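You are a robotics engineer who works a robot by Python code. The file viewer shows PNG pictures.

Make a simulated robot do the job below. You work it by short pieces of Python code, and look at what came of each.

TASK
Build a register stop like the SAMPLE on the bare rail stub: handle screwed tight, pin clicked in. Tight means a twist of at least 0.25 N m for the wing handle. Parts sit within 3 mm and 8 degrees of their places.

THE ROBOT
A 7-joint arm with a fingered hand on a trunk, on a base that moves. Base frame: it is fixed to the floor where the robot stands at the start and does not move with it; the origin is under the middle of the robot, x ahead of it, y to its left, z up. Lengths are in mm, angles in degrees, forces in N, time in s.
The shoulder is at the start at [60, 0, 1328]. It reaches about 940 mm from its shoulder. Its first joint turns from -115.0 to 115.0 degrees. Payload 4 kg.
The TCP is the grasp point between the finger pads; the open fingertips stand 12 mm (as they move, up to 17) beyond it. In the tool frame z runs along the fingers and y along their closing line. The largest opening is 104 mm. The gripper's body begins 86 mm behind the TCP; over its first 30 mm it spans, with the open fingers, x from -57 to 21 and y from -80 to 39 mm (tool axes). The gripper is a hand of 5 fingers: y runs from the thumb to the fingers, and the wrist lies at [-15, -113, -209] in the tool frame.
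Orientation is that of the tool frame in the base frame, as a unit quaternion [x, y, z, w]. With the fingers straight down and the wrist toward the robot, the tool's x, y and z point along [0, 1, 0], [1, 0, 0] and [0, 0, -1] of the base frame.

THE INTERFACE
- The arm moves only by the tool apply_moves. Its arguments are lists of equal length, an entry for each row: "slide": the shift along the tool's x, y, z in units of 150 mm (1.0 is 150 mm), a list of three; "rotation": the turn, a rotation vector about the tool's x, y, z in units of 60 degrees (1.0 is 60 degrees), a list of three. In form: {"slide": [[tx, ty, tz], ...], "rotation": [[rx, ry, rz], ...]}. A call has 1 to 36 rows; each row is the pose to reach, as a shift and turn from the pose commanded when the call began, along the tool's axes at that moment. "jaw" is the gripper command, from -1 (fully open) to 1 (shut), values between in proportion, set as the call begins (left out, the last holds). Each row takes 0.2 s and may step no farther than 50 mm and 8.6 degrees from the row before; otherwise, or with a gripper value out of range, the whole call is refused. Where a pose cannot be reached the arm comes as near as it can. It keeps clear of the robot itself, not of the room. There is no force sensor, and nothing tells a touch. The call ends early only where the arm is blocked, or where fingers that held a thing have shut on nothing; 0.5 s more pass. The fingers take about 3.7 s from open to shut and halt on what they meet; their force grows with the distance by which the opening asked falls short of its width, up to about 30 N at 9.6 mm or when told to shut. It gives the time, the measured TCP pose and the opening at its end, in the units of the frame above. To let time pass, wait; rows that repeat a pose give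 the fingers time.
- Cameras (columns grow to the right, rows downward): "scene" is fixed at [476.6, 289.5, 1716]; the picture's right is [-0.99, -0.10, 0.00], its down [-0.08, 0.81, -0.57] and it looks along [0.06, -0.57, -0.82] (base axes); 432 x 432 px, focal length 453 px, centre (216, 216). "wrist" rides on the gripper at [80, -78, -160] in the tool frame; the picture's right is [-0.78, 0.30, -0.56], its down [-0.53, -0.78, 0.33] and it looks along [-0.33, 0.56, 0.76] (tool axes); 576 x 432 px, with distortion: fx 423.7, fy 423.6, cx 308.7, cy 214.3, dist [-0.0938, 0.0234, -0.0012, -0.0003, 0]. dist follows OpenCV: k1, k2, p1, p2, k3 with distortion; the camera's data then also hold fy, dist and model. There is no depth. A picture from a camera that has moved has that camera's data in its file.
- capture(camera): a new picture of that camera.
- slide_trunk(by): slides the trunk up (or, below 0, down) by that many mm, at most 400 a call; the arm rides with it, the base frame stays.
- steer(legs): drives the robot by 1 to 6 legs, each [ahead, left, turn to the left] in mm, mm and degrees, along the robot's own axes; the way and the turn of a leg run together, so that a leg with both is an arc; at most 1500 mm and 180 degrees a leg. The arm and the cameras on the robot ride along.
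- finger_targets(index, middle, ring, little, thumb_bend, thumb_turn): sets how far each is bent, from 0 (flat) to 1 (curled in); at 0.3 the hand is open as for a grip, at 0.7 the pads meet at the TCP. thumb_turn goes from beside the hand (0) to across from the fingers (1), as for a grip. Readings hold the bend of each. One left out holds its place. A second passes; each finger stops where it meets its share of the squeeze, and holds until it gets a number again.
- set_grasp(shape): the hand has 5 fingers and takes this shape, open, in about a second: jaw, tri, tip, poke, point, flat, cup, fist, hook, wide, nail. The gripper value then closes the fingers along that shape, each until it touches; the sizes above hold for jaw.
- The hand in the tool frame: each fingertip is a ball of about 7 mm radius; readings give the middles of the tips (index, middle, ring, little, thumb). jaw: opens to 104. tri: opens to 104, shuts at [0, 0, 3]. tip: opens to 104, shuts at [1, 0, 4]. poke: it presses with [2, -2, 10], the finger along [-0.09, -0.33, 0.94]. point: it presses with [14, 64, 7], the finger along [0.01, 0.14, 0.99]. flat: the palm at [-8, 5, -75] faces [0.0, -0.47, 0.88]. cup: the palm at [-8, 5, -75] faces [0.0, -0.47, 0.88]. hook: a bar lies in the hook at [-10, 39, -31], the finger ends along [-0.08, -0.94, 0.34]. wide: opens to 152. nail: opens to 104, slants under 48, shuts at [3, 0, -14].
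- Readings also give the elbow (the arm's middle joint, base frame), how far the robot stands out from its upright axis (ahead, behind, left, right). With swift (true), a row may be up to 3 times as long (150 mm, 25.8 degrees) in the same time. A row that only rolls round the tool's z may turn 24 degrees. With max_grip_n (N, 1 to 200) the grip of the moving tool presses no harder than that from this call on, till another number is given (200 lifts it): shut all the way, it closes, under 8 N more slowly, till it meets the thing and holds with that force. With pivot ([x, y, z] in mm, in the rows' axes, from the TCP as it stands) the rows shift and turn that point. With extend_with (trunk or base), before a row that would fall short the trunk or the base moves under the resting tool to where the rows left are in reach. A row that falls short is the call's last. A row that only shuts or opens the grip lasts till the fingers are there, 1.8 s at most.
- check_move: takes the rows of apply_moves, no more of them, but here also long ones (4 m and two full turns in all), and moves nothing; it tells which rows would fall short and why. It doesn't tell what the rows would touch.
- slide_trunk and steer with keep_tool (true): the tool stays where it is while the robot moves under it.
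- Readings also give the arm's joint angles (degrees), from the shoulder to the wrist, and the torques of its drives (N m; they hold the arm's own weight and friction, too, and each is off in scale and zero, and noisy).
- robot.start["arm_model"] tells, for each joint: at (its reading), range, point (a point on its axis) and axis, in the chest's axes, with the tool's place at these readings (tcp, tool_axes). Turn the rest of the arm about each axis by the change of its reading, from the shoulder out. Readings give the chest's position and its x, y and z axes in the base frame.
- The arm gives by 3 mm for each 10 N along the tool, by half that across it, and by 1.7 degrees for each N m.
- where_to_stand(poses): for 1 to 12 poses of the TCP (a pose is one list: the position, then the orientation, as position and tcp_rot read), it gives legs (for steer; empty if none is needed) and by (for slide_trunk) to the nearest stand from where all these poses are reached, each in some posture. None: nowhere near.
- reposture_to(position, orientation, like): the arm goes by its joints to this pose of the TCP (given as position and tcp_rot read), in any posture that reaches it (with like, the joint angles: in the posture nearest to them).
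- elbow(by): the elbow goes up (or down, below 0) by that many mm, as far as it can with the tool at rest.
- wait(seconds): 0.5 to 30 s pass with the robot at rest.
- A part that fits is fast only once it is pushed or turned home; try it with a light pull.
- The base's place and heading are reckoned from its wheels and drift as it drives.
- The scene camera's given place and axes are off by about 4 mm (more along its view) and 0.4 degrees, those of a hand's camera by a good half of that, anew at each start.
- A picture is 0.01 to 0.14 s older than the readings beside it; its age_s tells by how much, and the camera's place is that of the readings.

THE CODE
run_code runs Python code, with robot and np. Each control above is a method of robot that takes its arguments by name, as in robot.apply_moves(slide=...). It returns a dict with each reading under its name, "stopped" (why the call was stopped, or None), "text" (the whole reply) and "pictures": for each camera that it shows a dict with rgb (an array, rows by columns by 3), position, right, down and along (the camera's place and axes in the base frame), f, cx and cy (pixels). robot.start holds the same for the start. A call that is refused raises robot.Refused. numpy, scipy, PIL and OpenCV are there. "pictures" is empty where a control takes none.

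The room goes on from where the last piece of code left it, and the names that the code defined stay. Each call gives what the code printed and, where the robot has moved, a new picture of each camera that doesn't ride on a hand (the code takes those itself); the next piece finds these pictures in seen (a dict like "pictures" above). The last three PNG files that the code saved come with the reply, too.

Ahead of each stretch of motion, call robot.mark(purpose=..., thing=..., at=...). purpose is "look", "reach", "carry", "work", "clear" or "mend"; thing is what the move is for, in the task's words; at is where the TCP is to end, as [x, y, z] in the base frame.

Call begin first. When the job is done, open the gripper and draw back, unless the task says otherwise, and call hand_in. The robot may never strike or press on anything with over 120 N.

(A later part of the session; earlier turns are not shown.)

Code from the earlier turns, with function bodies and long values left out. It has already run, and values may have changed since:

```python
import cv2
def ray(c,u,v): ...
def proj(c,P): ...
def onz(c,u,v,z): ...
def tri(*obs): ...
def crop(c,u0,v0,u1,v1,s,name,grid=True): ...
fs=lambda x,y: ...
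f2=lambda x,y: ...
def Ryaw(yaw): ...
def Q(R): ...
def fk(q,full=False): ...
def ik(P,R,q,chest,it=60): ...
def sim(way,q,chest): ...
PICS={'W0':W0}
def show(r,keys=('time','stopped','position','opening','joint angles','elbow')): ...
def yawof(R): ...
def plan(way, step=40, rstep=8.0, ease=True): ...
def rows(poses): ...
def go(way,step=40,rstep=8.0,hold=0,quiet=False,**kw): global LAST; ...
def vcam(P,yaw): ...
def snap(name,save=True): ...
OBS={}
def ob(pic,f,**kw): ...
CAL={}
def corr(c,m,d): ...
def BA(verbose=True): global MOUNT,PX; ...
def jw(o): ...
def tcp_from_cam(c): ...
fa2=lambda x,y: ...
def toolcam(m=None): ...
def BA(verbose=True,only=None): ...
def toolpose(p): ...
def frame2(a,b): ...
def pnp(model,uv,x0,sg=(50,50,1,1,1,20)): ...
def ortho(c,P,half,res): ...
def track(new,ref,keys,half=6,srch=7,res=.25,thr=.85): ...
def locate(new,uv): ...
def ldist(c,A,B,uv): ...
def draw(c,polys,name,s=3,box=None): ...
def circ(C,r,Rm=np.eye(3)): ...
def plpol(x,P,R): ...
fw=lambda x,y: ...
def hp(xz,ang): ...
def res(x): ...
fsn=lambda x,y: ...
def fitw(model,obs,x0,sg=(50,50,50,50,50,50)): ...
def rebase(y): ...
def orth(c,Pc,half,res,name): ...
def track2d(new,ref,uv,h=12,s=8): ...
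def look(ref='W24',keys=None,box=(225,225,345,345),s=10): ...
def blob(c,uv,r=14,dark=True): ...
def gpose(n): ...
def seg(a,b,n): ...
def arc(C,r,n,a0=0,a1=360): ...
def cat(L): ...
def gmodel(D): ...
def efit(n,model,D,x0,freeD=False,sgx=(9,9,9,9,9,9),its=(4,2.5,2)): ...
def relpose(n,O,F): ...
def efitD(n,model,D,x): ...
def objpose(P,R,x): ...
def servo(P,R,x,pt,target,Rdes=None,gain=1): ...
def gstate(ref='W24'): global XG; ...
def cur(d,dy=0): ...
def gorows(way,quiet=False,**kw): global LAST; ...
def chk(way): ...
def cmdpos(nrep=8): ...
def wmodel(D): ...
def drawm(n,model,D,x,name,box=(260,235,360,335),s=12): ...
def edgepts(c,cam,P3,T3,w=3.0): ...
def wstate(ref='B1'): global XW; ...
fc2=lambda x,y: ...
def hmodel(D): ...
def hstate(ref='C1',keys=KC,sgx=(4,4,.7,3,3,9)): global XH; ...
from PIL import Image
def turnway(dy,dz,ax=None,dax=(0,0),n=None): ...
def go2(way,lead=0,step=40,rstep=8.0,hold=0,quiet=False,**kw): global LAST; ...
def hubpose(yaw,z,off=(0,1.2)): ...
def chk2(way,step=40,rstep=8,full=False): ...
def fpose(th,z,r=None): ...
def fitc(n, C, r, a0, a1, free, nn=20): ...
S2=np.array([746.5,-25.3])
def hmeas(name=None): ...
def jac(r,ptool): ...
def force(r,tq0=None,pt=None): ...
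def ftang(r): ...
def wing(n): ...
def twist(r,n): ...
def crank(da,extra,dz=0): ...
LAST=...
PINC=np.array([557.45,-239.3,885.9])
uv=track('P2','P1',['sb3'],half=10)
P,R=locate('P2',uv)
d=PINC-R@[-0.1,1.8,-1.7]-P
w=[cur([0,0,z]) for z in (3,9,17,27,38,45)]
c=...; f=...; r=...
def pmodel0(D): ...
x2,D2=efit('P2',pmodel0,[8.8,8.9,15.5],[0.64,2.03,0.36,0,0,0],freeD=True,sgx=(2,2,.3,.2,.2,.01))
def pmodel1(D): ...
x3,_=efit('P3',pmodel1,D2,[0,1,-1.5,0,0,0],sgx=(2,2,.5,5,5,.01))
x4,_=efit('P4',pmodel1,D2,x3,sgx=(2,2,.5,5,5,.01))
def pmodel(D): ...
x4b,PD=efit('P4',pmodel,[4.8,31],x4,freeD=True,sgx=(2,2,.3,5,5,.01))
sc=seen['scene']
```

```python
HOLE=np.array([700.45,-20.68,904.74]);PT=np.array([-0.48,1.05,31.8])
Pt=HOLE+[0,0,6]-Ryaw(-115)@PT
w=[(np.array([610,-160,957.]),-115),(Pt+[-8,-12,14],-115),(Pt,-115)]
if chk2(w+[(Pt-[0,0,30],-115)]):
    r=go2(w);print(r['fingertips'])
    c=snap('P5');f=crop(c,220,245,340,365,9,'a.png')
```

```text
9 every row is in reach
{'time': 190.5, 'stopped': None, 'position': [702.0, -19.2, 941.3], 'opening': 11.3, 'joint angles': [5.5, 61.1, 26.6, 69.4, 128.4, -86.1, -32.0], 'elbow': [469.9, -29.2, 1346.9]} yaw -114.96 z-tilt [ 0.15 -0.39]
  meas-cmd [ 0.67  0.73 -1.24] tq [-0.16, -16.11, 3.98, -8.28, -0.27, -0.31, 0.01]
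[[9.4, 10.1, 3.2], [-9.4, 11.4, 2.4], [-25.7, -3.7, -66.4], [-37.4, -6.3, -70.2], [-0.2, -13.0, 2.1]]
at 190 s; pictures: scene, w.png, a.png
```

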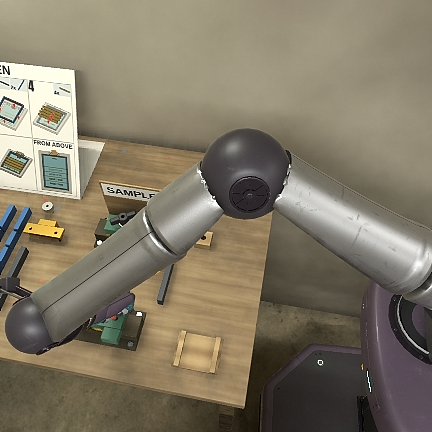

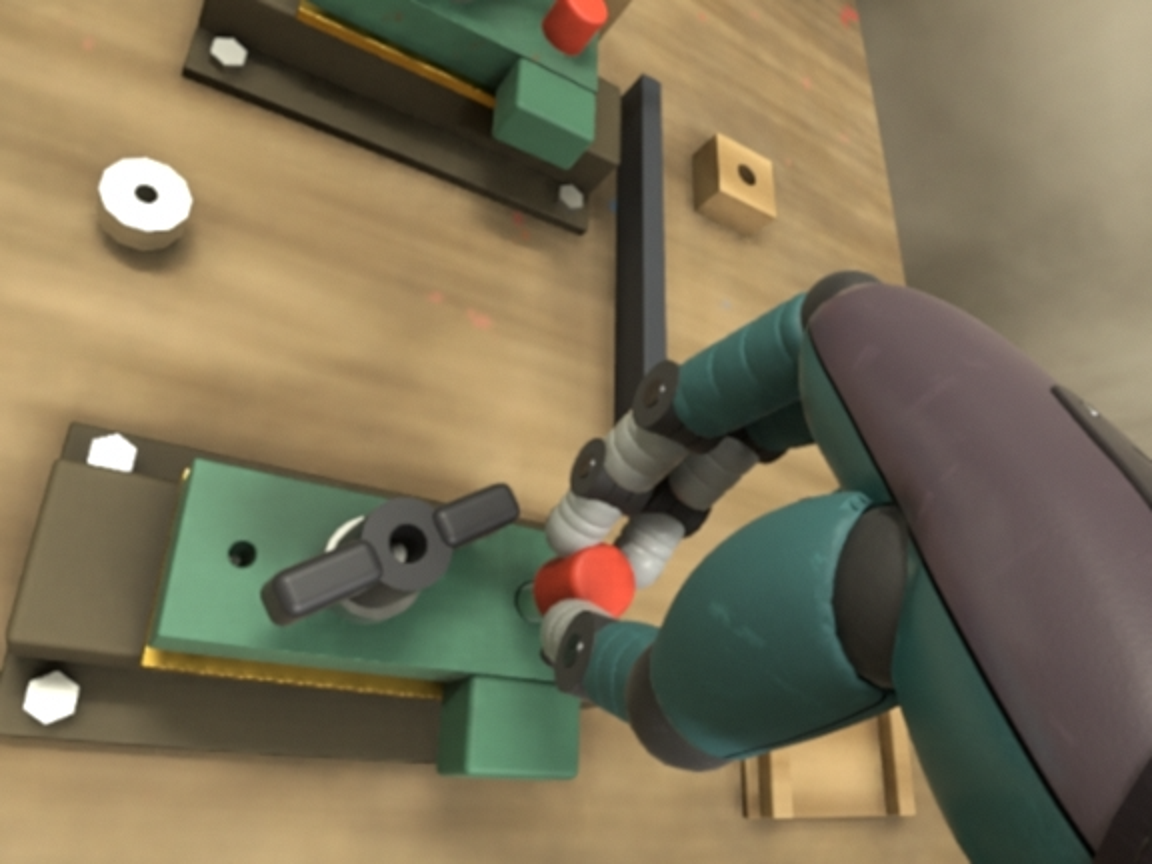

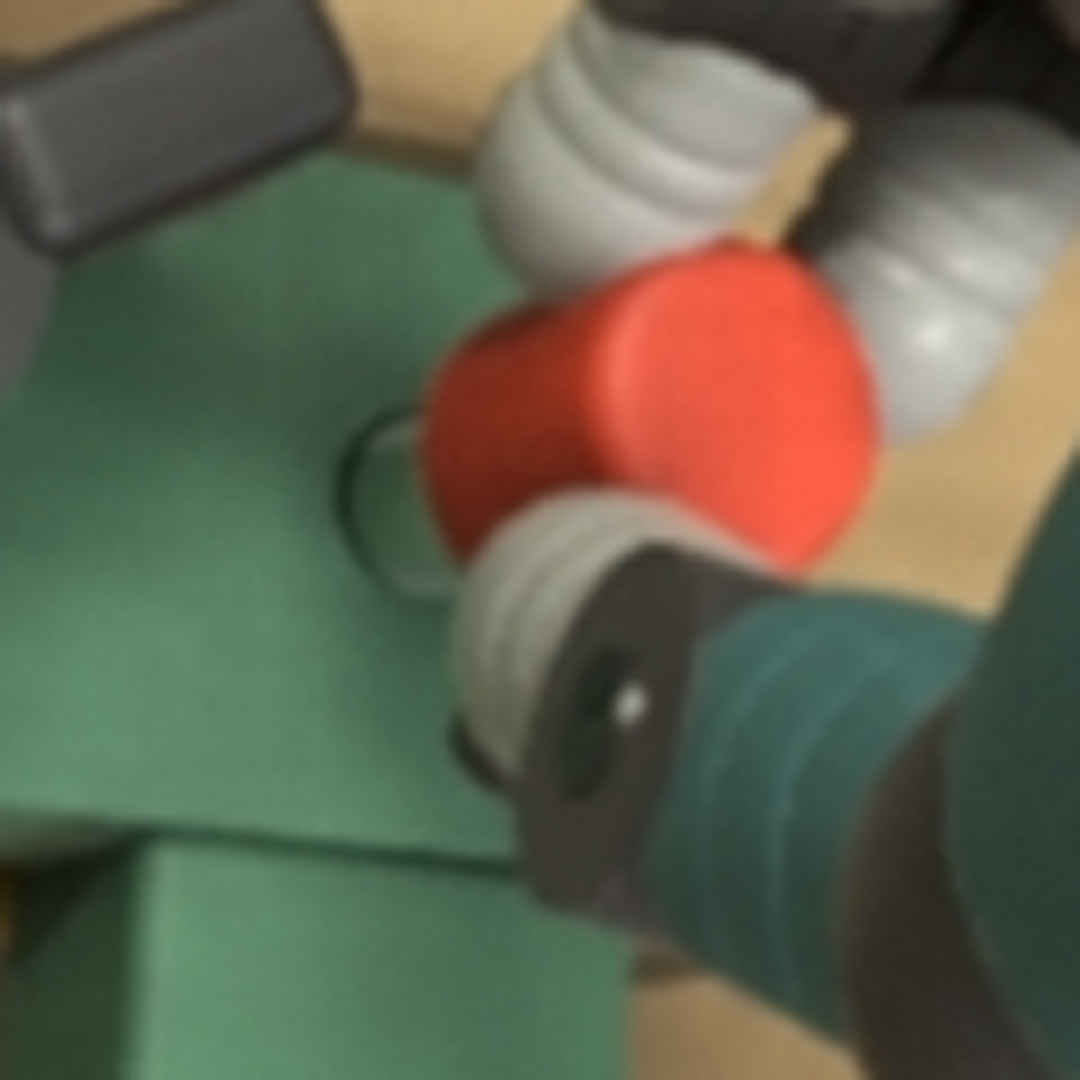

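```python
uv={'b4':blob(c,f2(52,698),20,False),'ns':blob(c,f2(242,553),10,True),'nut1':blob(c,f2(146,193),8,True),'sb4':blob(c,f2(229,51),12,False),'sb3':blob(c,f2(571,196),9,False)}
P,R=locate('P5',uv);cc=CAL['P5']
for k,v in uv.items(): OBS['P5',k]=tuple(v)
KP=list(uv)
print('handle hole',fitc('P5',np.r_[S2,934.6],4.3,0,360,[0,1,3]))
print('hole rim',fitc('P5',HOLE,5.54,-70,50,[0,1]))
def smodel(D): return arc((0,0,0),D[0],24,-130,30)
for n in ('P4','P5'):
    for z in (30,32,34):
        x,D=efit(n,smodel,[4.6],[-0.48-(z-31.8)*.42,1.05+(z-31.8)*.41,z,0,0,0],freeD=True,sgx=(2,2,.01,.01,.01,.01),its=(1.5,1.2))
        print('   tip-hole',P+R@x[:3]-HOLE)
# holder hole as seen at the moment of the grip
c3=PICS['P3'];c4=PICS['P4']
u4={'sb3':blob(c4,f2(88,785),20,False),'red5':f2(530,67)};P4_,R4_=locate('P4',u4)
print('holder hole',fitc('P4',np.r_[PINC[:2],868],5.8,0,360,[0,1,3]))
im=c['rgb'][275:325,245:295].astype(float);im=np.clip((im/130.)**.9*255,0,255).astype(np.uint8);Image.fromarray(cv2.resize(im,None,fx=20,fy=20,interpolation=cv2.INTER_CUBIC)).save('a.png')
```

```text
loc P5 [703.25 -18.78 939.  ] yaw -115.0 tilt [ 0.1  -0.47] -cmd [ 1.92  1.16 -3.54] {'b4': 0.7, 'ns': 0.5, 'nut1': 0.3, 'sb4': 0.1, 'sb3': 0.3}
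handle hole (array([746.56, -25.26, 934.6 ,   4.31]), np.int64(20), 0.09)
hole rim (array([701.  , -20.77, 904.74,   5.54]), np.int64(19), 0.07)
P4 pose [ 0.35  0.14 30.   -0.    0.    0.  ] sd [0.09 0.11 0.01 0.01 0.01 0.01] n 24 / 24 med 0.1 [4.38]
   tip-hole [3.11 1.38 4.26]
P4 pose [-0.49  0.97 32.   -0.    0.    0.  ] sd [0.09 0.11 0.01 0.01 0.01 0.01] n 24 / 24 med 0.1 [4.42]
   tip-hole [2.01 0.97 2.26]
P4 pose [-1.3   1.79 34.   -0.    0.    0.  ] sd [0.09 0.11 0.01 0.01 0.01 0.01] n 24 / 24 med 0.07 [4.47]
   tip-hole [0.92 0.55 0.27]
P5 pose [ 0.69  0.43 30.   -0.    0.   -0.  ] sd [0.09 0.18 0.01 0.01 0.01 0.01] n 19 / 24 med 0.07 [4.99]
   tip-hole [3.29 0.98 4.27]
P5 pose [-0.14  1.25 32.   -0.    0.   -0.  ] sd [0.09 0.18 0.01 0.01 0.01 0.01] n 19 / 24 med 0.07 [5.05]
   tip-hole [2.2  0.57 2.27]
P5 pose [-0.99  2.07 34.   -0.    0.   -0.  ] sd [0.09 0.2  0.01 0.01 0.01 0.01] n 19 / 24 med 0.12 [5.1]
   tip-hole [1.09 0.16 0.27]
loc P4 [ 559.22 -236.24  930.63] yaw -114.89 tilt [ 0.24 -0.21] -cmd [ 0.32  0.48 -0.87] {'sb3': 0.0, 'red5': 0.1}
holder hole (array([ 556.72, -239.63,  868.  ,    6.15]), np.int64(20), 0.05)
at 190 s; pictures: a.png
```

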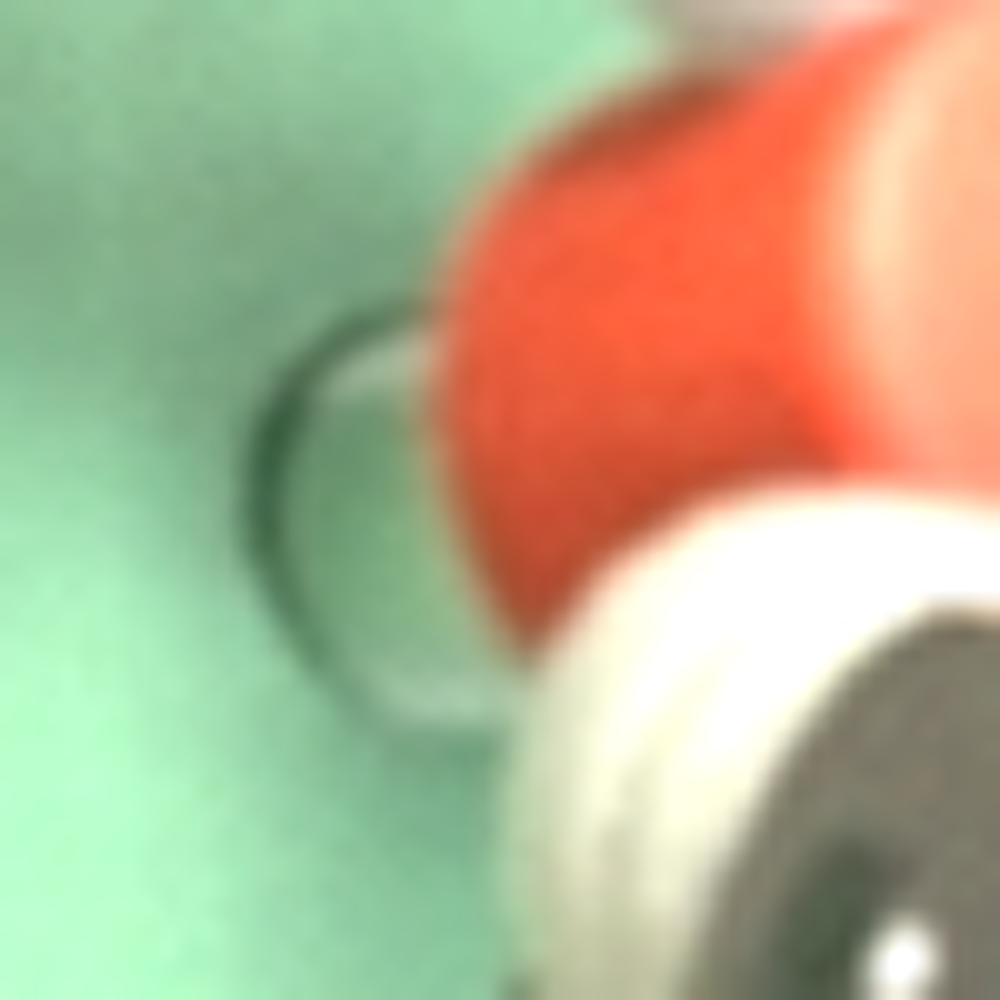

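```python
PX['hh']=np.array([746.55,-25.3,934.6])
im=cv2.resize(np.ascontiguousarray(c['rgb']),None,fx=2,fy=2,interpolation=cv2.INTER_CUBIC)
tiles=[];FF={}
ks=['b4','r1','r4','tb1','tb2','k5','k4','k3','hh','ns','spin','b1']
for k in ks:
    u=proj(cc,PX[k])[0];u0,v0=int(round(u[0]))-14,int(round(u[1]))-14
    pad=np.pad(c['rgb'],((30,30),(30,30),(0,0)));t=cv2.resize(np.ascontiguousarray(pad[v0+30:v0+58,u0+30:u0+58]),None,fx=10,fy=10,interpolation=cv2.INTER_CUBIC)
    cv2.circle(t,(int((u[0]-u0+.5)*10),int((u[1]-v0+.5)*10)),3,(255,0,255),-1);cv2.putText(t,k,(5,20),0,.7,(255,255,0),2);tiles.append(t)
Image.fromarray(np.vstack([np.hstack(tiles[i*4:i*4+4]) for i in range(3)])).save('a.png')
```

```text
at 190 s; pictures: a.png
```

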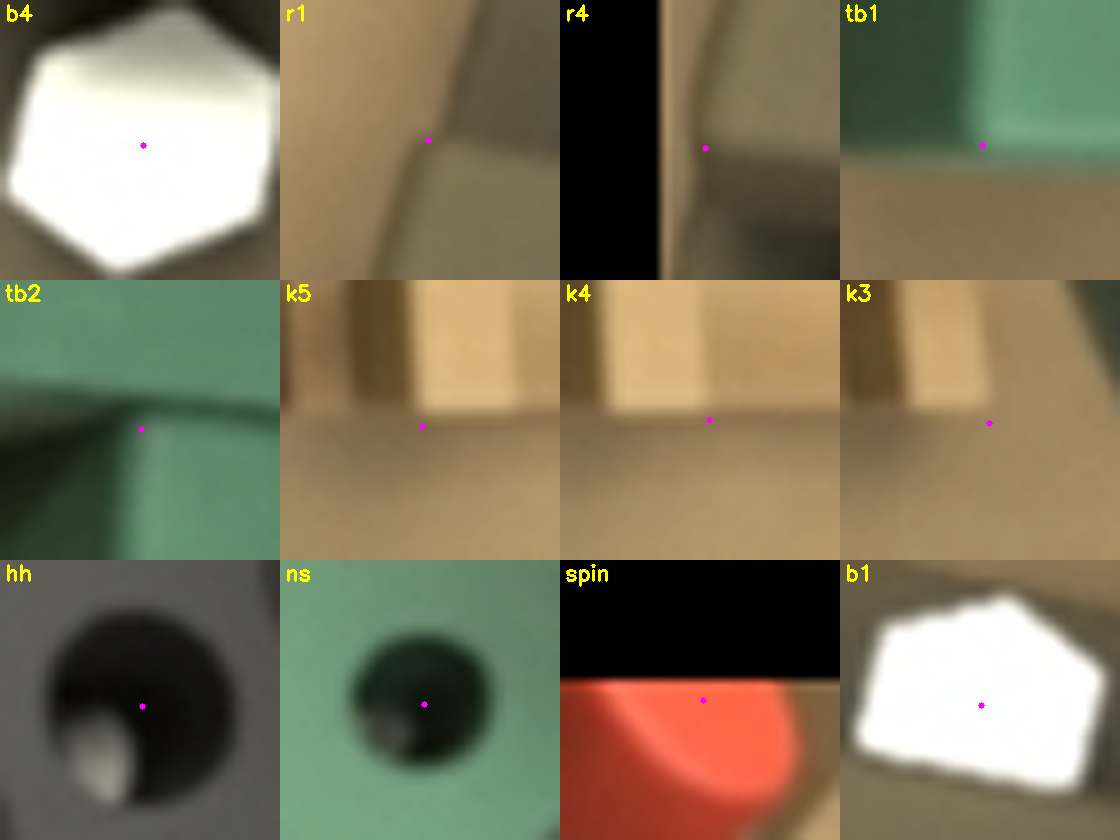

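```python
PT=np.array([-0.45,1.05,32.0])
def pstate():
    n,P,R,f=look('P5',KP,box=(235,260,335,345),s=10)
    print('tip-hole',P+R@PT-HOLE,'F',force(LAST,TQP,[0,0,5]));return n,P,R
TQP=np.array(LAST['joint torques'])
r=go2([cur([-1.8,-0.9,-1.0])]);n,P,R=pstate()
```

```text
{'time': 191.1, 'stopped': None, 'position': [699.8, -19.5, 940.0], 'opening': 10.9, 'joint angles': [5.7, 60.8, 26.7, 70.2, 128.4, -85.6, -31.7], 'elbow': [469.9, -32.0, 1348.8]} yaw -114.96 z-tilt [ 0.17 -0.27]
  meas-cmd [ 0.27  1.33 -1.54] tq [0.13, -16.57, 3.68, -7.56, -0.23, -0.28, 0.07]
loc W70 [701.06 -19.26 938.16] yaw -114.97 tilt [ 0.17 -0.48] -cmd [ 1.53  1.57 -3.38] {'b4': 0.5, 'ns': 0.4, 'nut1': 0.4, 'sb4': 0.1, 'sb3': 0.3}
tip-hole [-0.15  0.39  1.42] F [ 0.02 -0.34 -0.66]
at 191 s; pictures: scene, a.png
```

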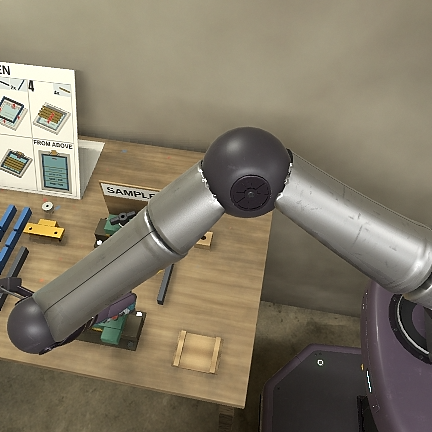

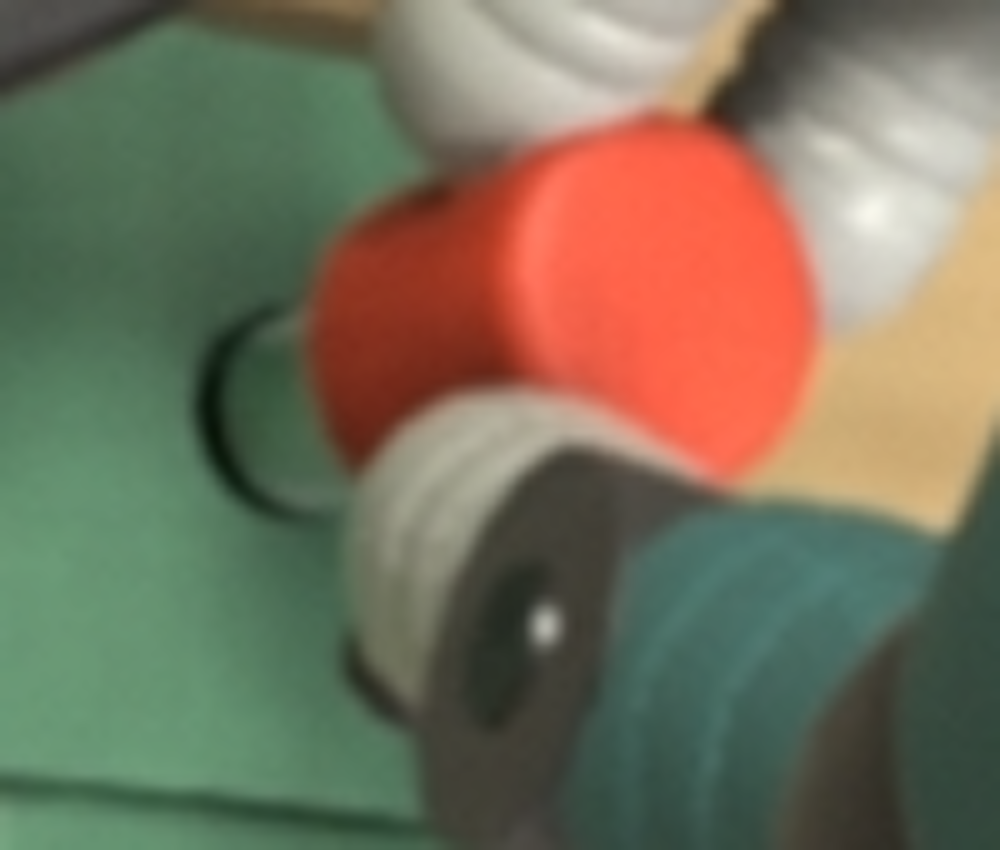

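```python
r=gorows([cur([0,-0.15,-2.5]),cur([0,-0.2,-5])]);n,P,R=pstate()
```

```text
{'time': 191.9, 'stopped': None, 'position': [700.6, -19.2, 936.0], 'opening': 10.9, 'joint angles': [5.7, 61.3, 26.6, 70.1, 128.2, -85.4, -31.5], 'elbow': [472.3, -32.7, 1345.5]} yaw -114.96 z-tilt [ 0.15 -0.39]
  meas-cmd [ 1.07  1.83 -0.54] tq [-0.68, -15.84, 3.61, -8.05, -0.23, -0.24, 0.05]
loc W71 [700.87 -19.39 933.9 ] yaw -115.01 tilt [ 0.11 -0.49] -cmd [ 1.34  1.65 -2.64] {'b4': 0.5, 'ns': 0.4, 'nut1': 0.5, 'sb4': 0.1, 'sb3': 0.3}
tip-hole [-0.37  0.26 -2.83] F [ 0.12 -0.19 -0.78]
at 192 s; pictures: scene, a.png
```

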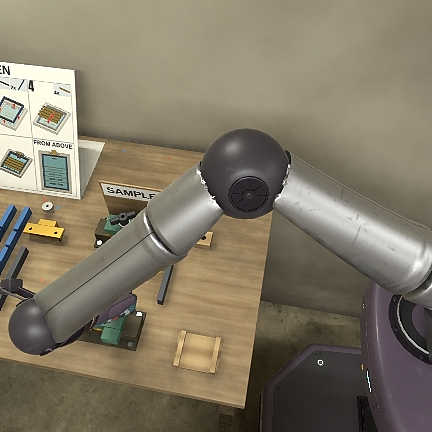

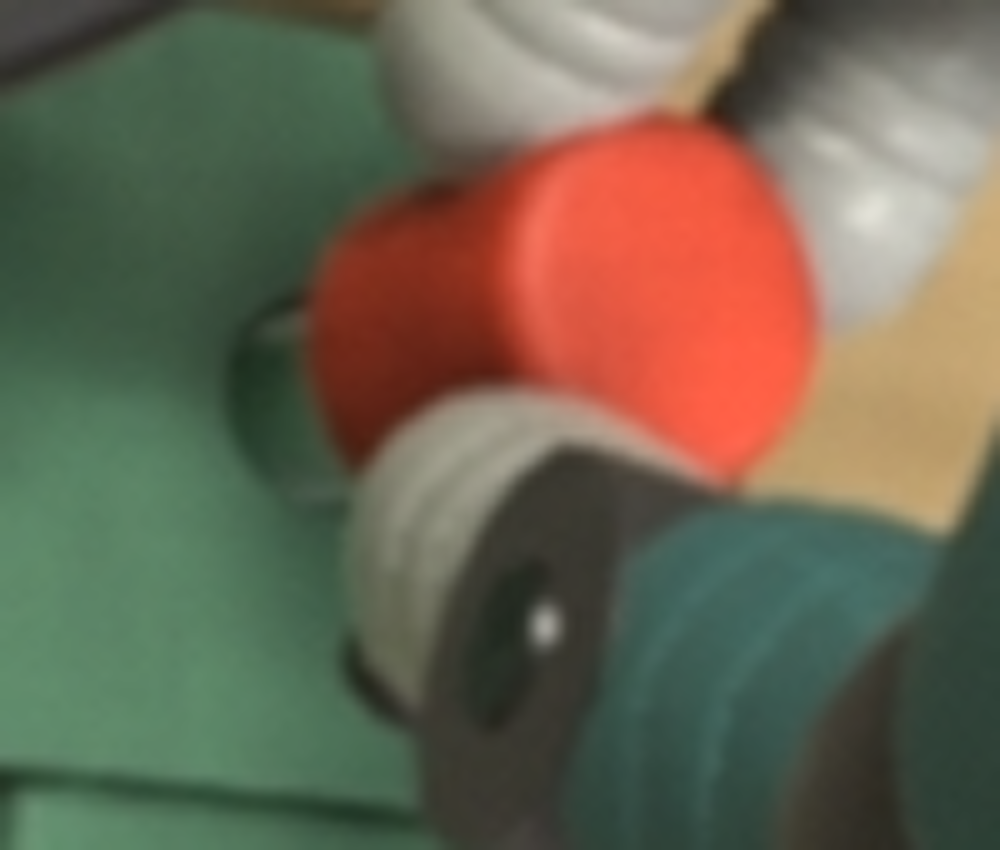

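```python
robot.mark(purpose='work',thing='pin',at=[701.0,-19.5,920.0])
TQP=np.array(LAST['joint torques'])
r=gorows([cur([0.1,-0.1,-3]),cur([0.2,-0.15,-7]),cur([0.3,-0.2,-10])]);n,P,R=pstate();print(r['fingertips'])
```

```text
{'time': 193.0, 'stopped': None, 'position': [700.5, -20.3, 927.0], 'opening': 11.0, 'joint angles': [5.7, 62.1, 26.4, 70.1, 127.9, -84.7, -31.2], 'elbow': [474.7, -33.6, 1342.1]} yaw -114.96 z-tilt [ 0.17 -0.27]
  meas-cmd [0.67 0.93 0.46] tq [-0.11, -14.67, 2.73, -6.65, -0.23, -0.12, 0.05]
loc W72 [700.82 -20.61 926.31] yaw -114.95 tilt [ 0.15 -0.39] -cmd [ 0.99  0.62 -0.23] {'b4': 0.6, 'ns': 0.5, 'nut1': 0.5, 'sb4': 0.1, 'sb3': 0.2}
tip-hole [ -0.4   -0.91 -10.43] F [-0.19 -1.42 -3.47]
[[9.4, 10.1, 3.2], [-8.2, 11.7, 3.2], [-25.7, -3.7, -66.4], [-37.4, -6.3, -70.2], [0.5, -13.7, 1.7]]
at 193 s; pictures: scene, a.png
```

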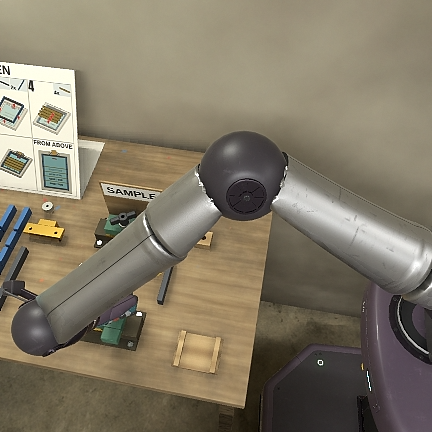

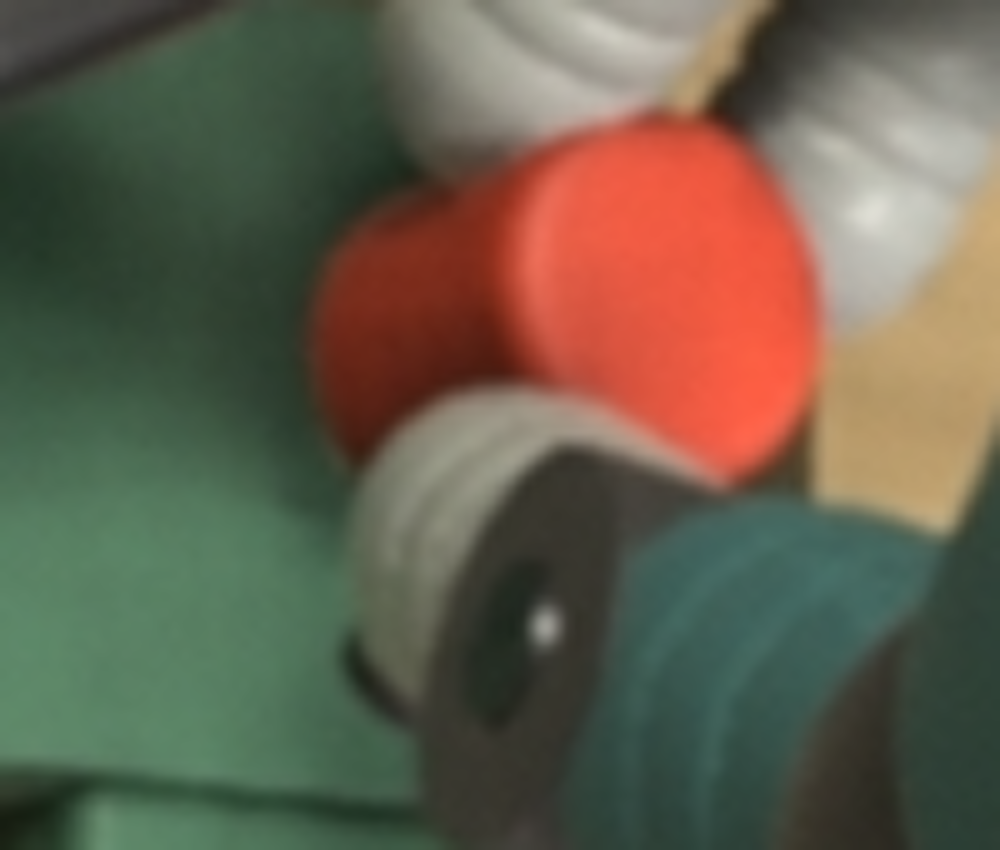

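```python
r=gorows([cur([0,0,0]),cur([0.2,0.4,-3]),cur([0.3,0.6,-6])],jaw=1,max_grip_n=30);n,P,R=pstate();print(r['fingertips'])
def pinz(n):
    cam=CAL[n];im=PICS[n]['rgb'].astype(float);red=im[...,0]-im[...,1]
    u=proj(cam,np.r_[HOLE[:2],921.5])[0];u0,v0=int(u[0])-45,int(u[1])-35
    a=cv2.resize(red[v0:v0+70,u0:u0+90],None,fx=8,fy=8,interpolation=cv2.INTER_CUBIC);yy,xx=np.nonzero(a>75)
    U=np.c_[u0+(xx+.5)/8-.5,v0+(yy+.5)/8-.5];d=proj(cam,np.r_[HOLE[:2],922.5])[0]-u;d/=np.linalg.norm(d)
    zs=np.arange(900,940,.05);top=[(proj(cam,arc(np.r_[HOLE[:2],z-.5],8.8,60)[0])@d).max() for z in zs]
    zt=zs[np.argmin(abs(np.array(top)-(U@d).max()))];print(n,'pin top z',round(zt,2));return zt
for k in ('W70','W71','W72',n):pinz(k)
```

```text
{'time': 194.2, 'stopped': None, 'position': [703.3, -18.3, 925.7], 'opening': 6.5, 'joint angles': [4.8, 61.9, 25.1, 69.6, 128.8, -84.2, -31.5], 'elbow': [477.8, -26.9, 1343.2]} yaw -115.07 z-tilt [ 0.62 -0.37]
  meas-cmd [3.17 2.33 5.16] tq [1.7, -10.58, 0.6, -1.15, 0.53, -0.85, -0.18]
loc W73 [703.66 -18.41 924.93] yaw -114.95 tilt [ 0.5  -0.53] -cmd [3.54 2.22 4.39] {'b4': 0.4, 'ns': 0.4, 'nut1': 0.6, 'sb4': 0.1, 'sb3': 0.2}
tip-hole [  2.64   1.21 -11.81] F [ -6.05  -4.61 -11.91]
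[[8.5, -0.5, -0.7], [-10.4, 15.9, 5.0], [-25.7, -3.7, -66.4], [-37.4, -6.3, -70.2], [-2.0, -6.8, 1.5]]
W70 pin top z 939.95
W71 pin top z 935.95
W72 pin top z 929.35
W73 pin top z 930.3
at 194 s; pictures: scene, a.png
```

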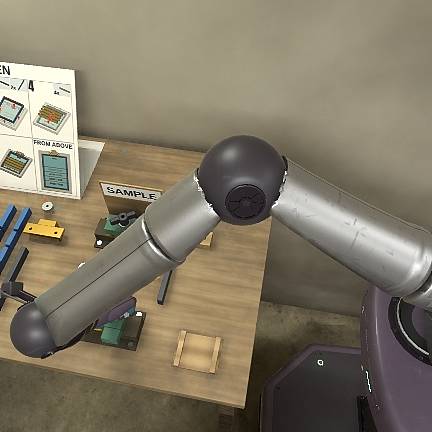

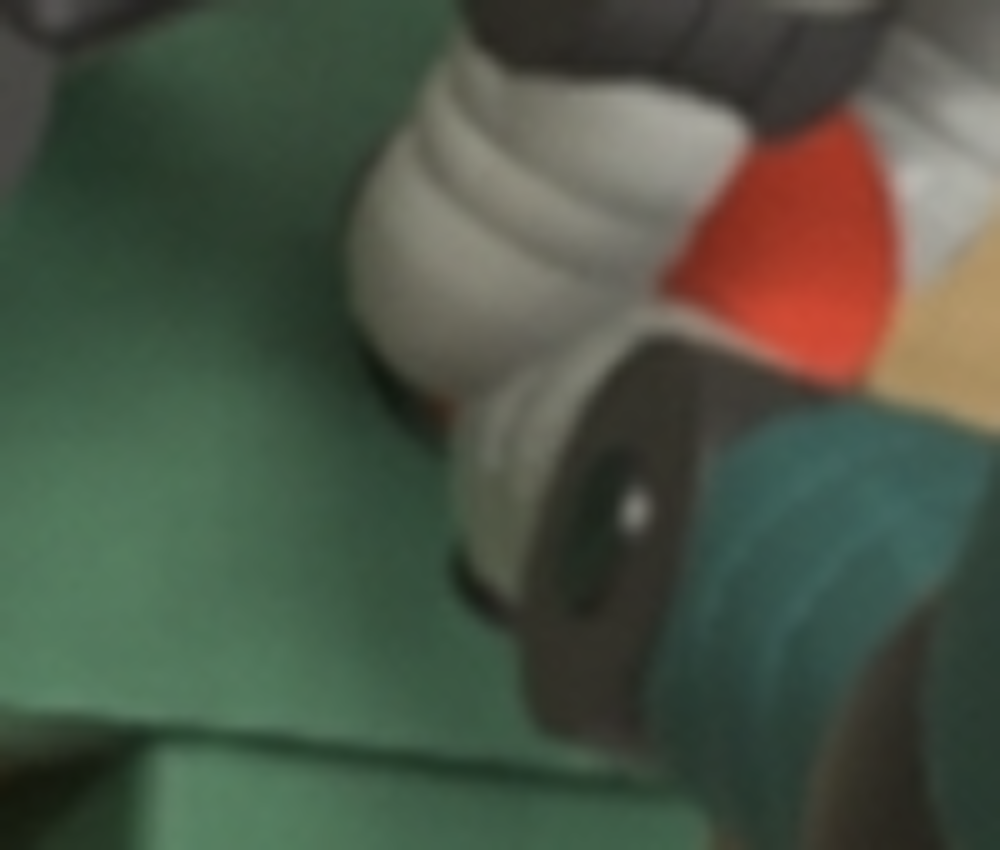

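```python
robot.mark(purpose='mend',thing='pin',at=[698.0,-23.0,953.0])
w=[cur([0,0,3]),cur([0,0,5]),cur([0,0,5])]
r=gorows(w,jaw=jw(34),quiet=True)
r=gorows([cur([0,0,0])],jaw=jw(34));print(r['fingertips'])
n,P,R=pstate();pinz(n)
```

```text
{'time': 195.9, 'stopped': None, 'position': [699.3, -22.3, 925.1], 'opening': 35.4, 'joint angles': [5.2, 61.8, 25.1, 70.3, 128.8, -84.0, -31.6], 'elbow': [473.7, -28.7, 1337.7]} yaw -114.96 z-tilt [ 0.29 -0.3 ]
  meas-cmd [-0.83 -1.67 -0.44] tq [-0.33, -16.13, 3.65, -7.74, -0.23, -0.36, 0.03]
[[9.1, 23.8, 4.1], [-8.5, 22.9, 4.8], [-24.4, -7.5, -55.0], [-37.1, -7.4, -62.8], [0.0, -24.7, 3.0]]
loc W74 [700.03 -22.38 923.74] yaw -114.96 tilt [ 0.16 -0.39] -cmd [-0.1  -1.75 -1.8 ] {'b4': 0.7, 'ns': 0.5, 'nut1': 0.4, 'sb4': 0.2, 'sb3': 0.3}
tip-hole [ -1.19  -2.68 -12.99] F [-0.43 -0.12  0.31]
W74 pin top z 931.15
at 196 s; pictures: scene, a.png
```

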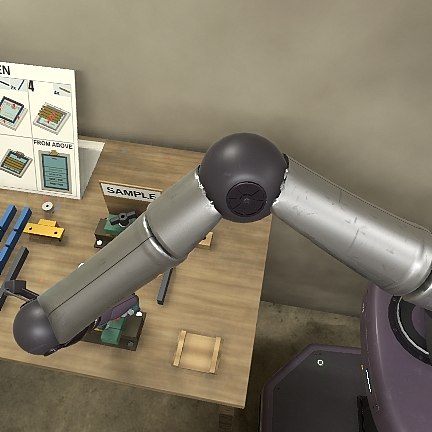

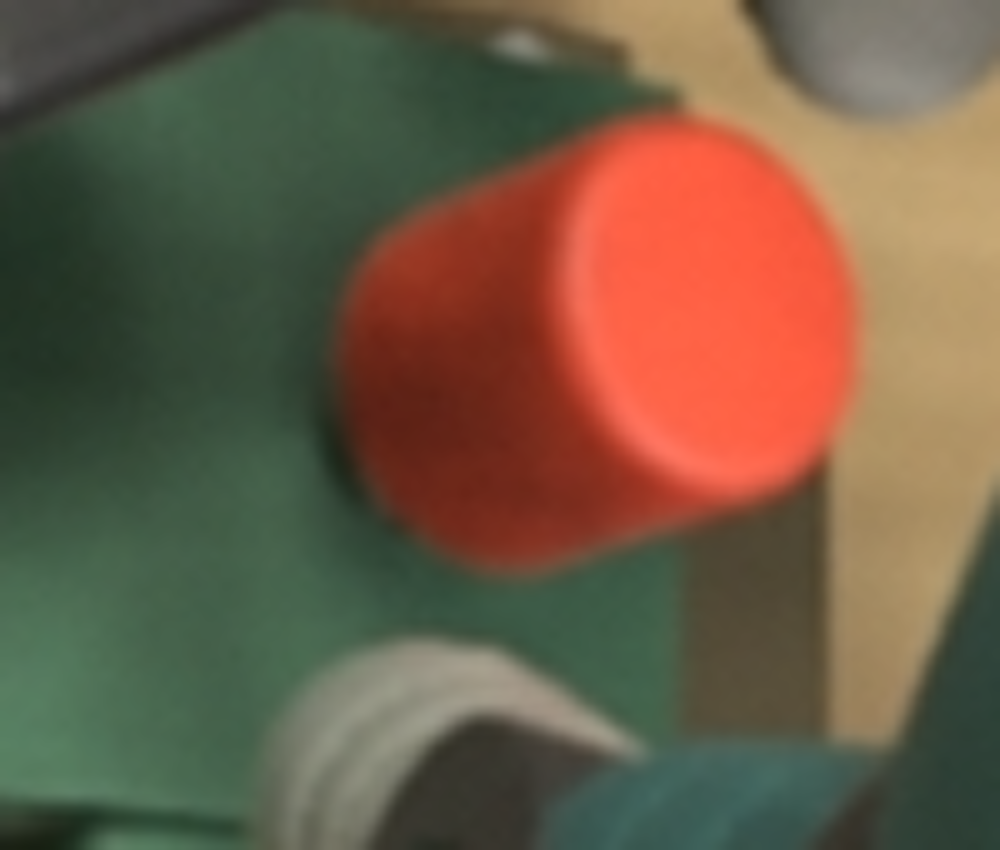

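```python
def pmodel2(D):
    rt,rb,hb=D
    return cat([arc((0,0,.6),rt,28,50,222),arc((0,0,hb),rb,28,-132,42),seg((rt*.7,rt*.714,3),(rb*.7,rb*.714,hb-1),10),seg((-rt*.7,-rt*.714,3),(-rb*.7,-rb*.714,hb-1),10)])
x2,D3=efit('P2',pmodel2,[8.7,9,17],[0.3,2.1,0.36,0,0,0],freeD=True,sgx=(2,2,.3,.5,.5,.01))
x,_=efit(n,pmodel2,D3,relpose(n,np.r_[HOLE[:2],930],Ryaw(-115)),sgx=(3,3,3,5,5,.01))
O,Ro=objpose(P,R,x);print('top',O,'-hole',O-HOLE,'tilt',np.degrees(Ro[:2,2]),'axis at block top',O+Ro[:,2]*(O[2]-HOLE[2])-HOLE)
drawm(n,pmodel2,D3,x,'a.png',box=(250,255,335,330),s=12)
snap('P6')
```

```text
P2 pose [ 0.34  2.09  0.36 -0.01 -0.44  0.  ] sd [0.18 0.17 0.3  0.45 0.5  0.01] n 74 / 76 med 0.11 [ 8.45  9.28 17.01]
W74 pose [-0.52 -0.45 -6.38  1.33  0.14  0.04] sd [0.5  0.48 0.69 1.1  1.07 0.01] n 76 / 76 med 0.25 
top [699.73 -21.71 930.11] -hole [-0.72 -1.03 25.37] tilt [0.84 0.76] axis at block top [-0.35 -0.69  0.  ]
at 196 s; pictures: a.png, w.png
```

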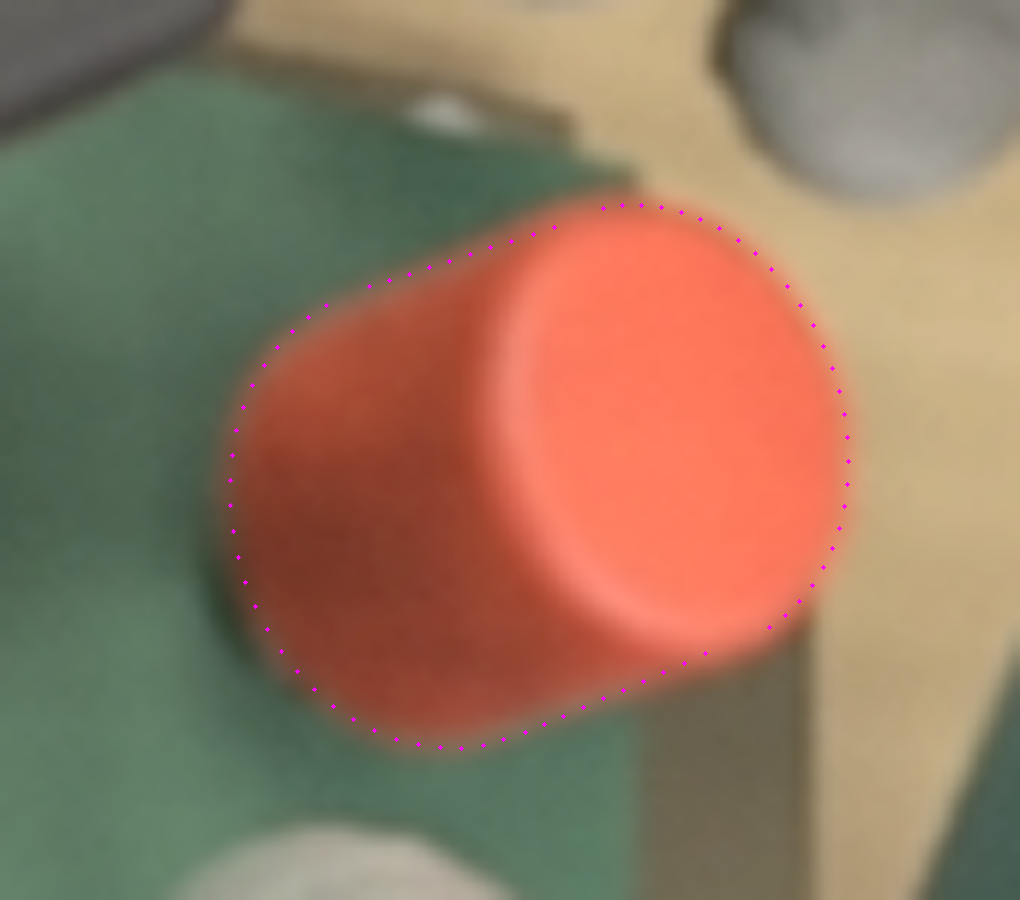

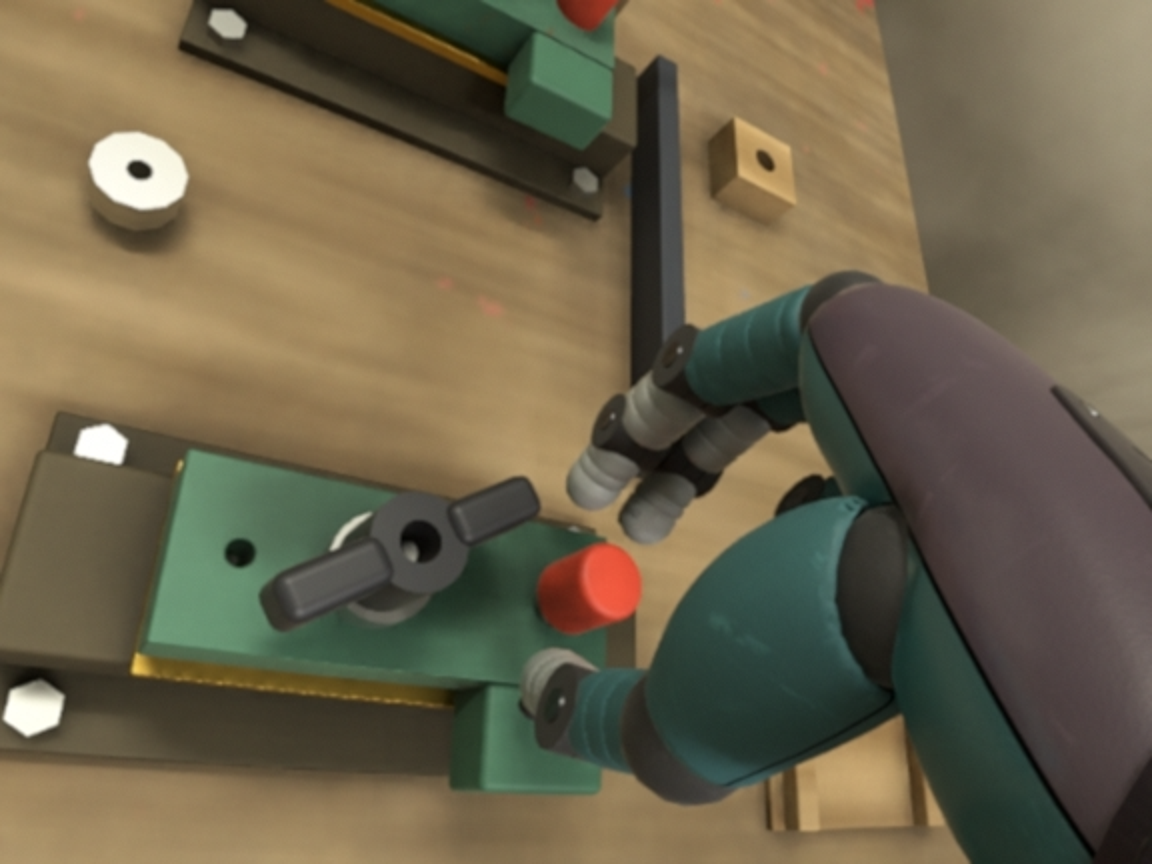

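```python
PK=np.array([2,-2,10.]);OFF=np.array([0.4,-0.5,-1.8])
Pp=np.r_[HOLE[:2]+[-0.2,-0.4],946]-Ryaw(-115)@PK-OFF
w=[cur([0,0,18]),(Pp,-115)]
if chk2(w):
    r=go2(w,step=14)
    r=robot.set_grasp(shape='poke');LAST=r;print(r['text'])
    n,P,R,f=look('P5',KP,box=(200,215,360,375),s=7)
    print('ball-hole',P+R@np.array(r['fingertips'][0])-HOLE)
```

```text
1 every row is in reach
{'time': 197.2, 'stopped': None, 'position': [696.9, -22.2, 958.7], 'opening': 34.9, 'joint angles': [5.9, 58.0, 26.2, 71.5, 129.7, -86.3, -32.9], 'elbow': [464.0, -32.1, 1358.4]} yaw -114.96 z-tilt [ 0.29 -0.3 ]
  meas-cmd [-0.29 -0.65  0.9 ] tq [-0.1, -16.18, 3.94, -7.49, -0.18, -0.41, 0.06]
time: 198.8
position: [696.9, -22.0, 958.9]
tcp_rot: [0.976, -0.216, 0.003, 0.002]
opening: 0.0
shape: poke
bend: [0.68, 0.9, 0.93, 0.92, 1.0, 0.94]
fingertips: [[2.2, 5.2, 3.7], [-9.0, -3.7, -42.6], [-25.3, -6.9, -53.0], [-39.1, -9.0, -56.1], [11.0, -0.4, -36.7]]
joint angles: [5.9, 58.0, 26.2, 71.5, 129.7, -86.4, -32.8]
joint torques: [-0.14, -16.27, 3.55, -7.81, -0.2, -0.35, 0.02]
elbow: [464.0, -32.1, 1358.4]
trunk travel left (down, up): [-758.0, 232.0]
robot x, y, heading: [106.6, -2.0, -0.2]
stands out: [685.0, 276.0, 276.0, 276.0]
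chest position: [109.5, 0.9, 1175.6]
chest axes: [[1.0, -0.0023, -0.0021], [0.0023, 1.0, -0.0007], [0.0021, 0.0007, 1.0]]
loc W75 [697.63 -21.55 957.02] yaw -115.05 tilt [ 0.11 -0.44] -cmd [ 0.44 -0.   -0.78] {'b4': 0.6, 'ns': 0.5, 'nut1': 0.3, 'sb4': 0.1, 'sb3': 0.2}
ball-hole [-3.02 -6.54 48.62]
at 199 s; pictures: scene, a.png
```

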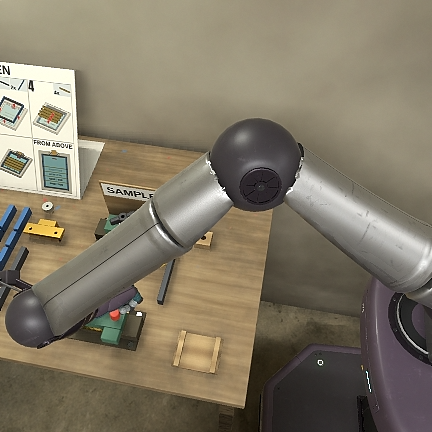

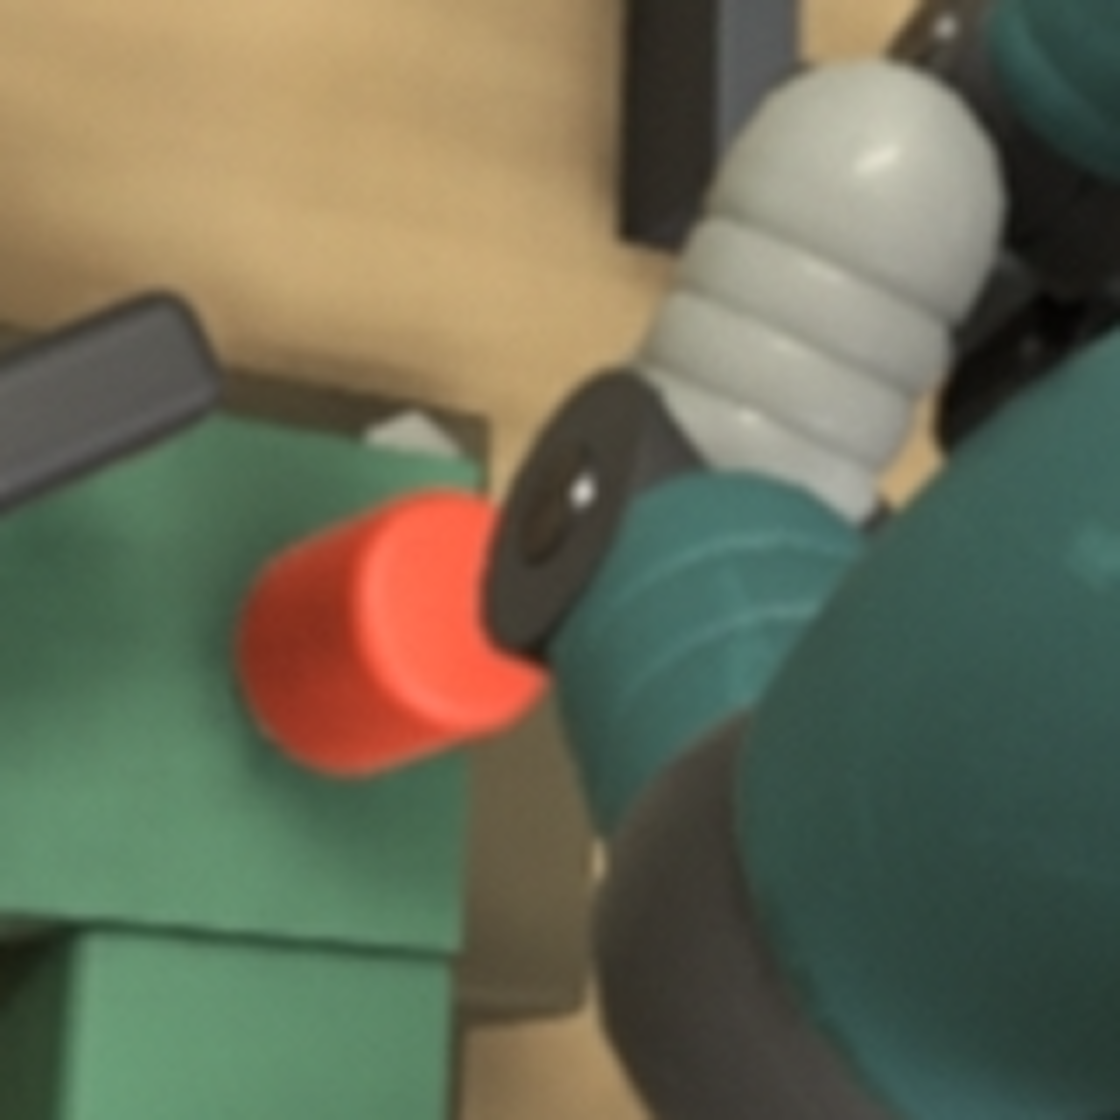

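```python
robot.mark(purpose='work',thing='pin',at=[698.5,-19.0,932.0])
TG=np.r_[HOLE[:2]+[-0.1,-0.3],0]
d=TG+[0,0,931+7+2.5]-(P+R@np.array([2.6,1.5,3.4]));print(d)
r=gorows([cur([d[0]*.6,d[1]*.6,d[2]*.3]),cur([d[0],d[1],d[2]*.7]),cur(d)]);print(r['fingertips'],r['bend'])
n,P,R,f=look('P5',KP,box=(200,215,360,375),s=7)
print('ball-hole',P+R@np.array(r['fingertips'][0])-HOLE)
TQP=np.array(r['joint torques'])
```

```text
[  0.99   3.05 -13.14]
{'time': 199.8, 'stopped': None, 'position': [698.2, -18.8, 945.0], 'opening': 0.0, 'joint angles': [5.4, 59.6, 26.0, 71.0, 129.3, -85.6, -32.0], 'elbow': [469.4, -27.9, 1354.1]} yaw -114.96 z-tilt [ 0.29 -0.3 ]
  meas-cmd [ 0.01 -0.31  0.34] tq [-0.57, -15.87, 3.4, -8.22, -0.26, -0.27, 0.02]
[[2.0, 1.3, 2.2], [-9.2, -3.9, -47.6], [-25.0, -6.2, -55.6], [-38.0, -9.5, -61.4], [6.3, -3.4, -41.5]] [0.71, 0.93, 0.95, 0.96, 1.0, 1.0]
loc W76 [698.26 -18.94 944.19] yaw -115.04 tilt [ 0.12 -0.39] -cmd [ 0.08 -0.45 -0.47] {'b4': 0.6, 'ns': 0.5, 'nut1': 0.4, 'sb4': 0.0, 'sb3': 0.3}
ball-hole [-0.92 -0.3  37.26]
at 200 s; pictures: scene, a.png
```

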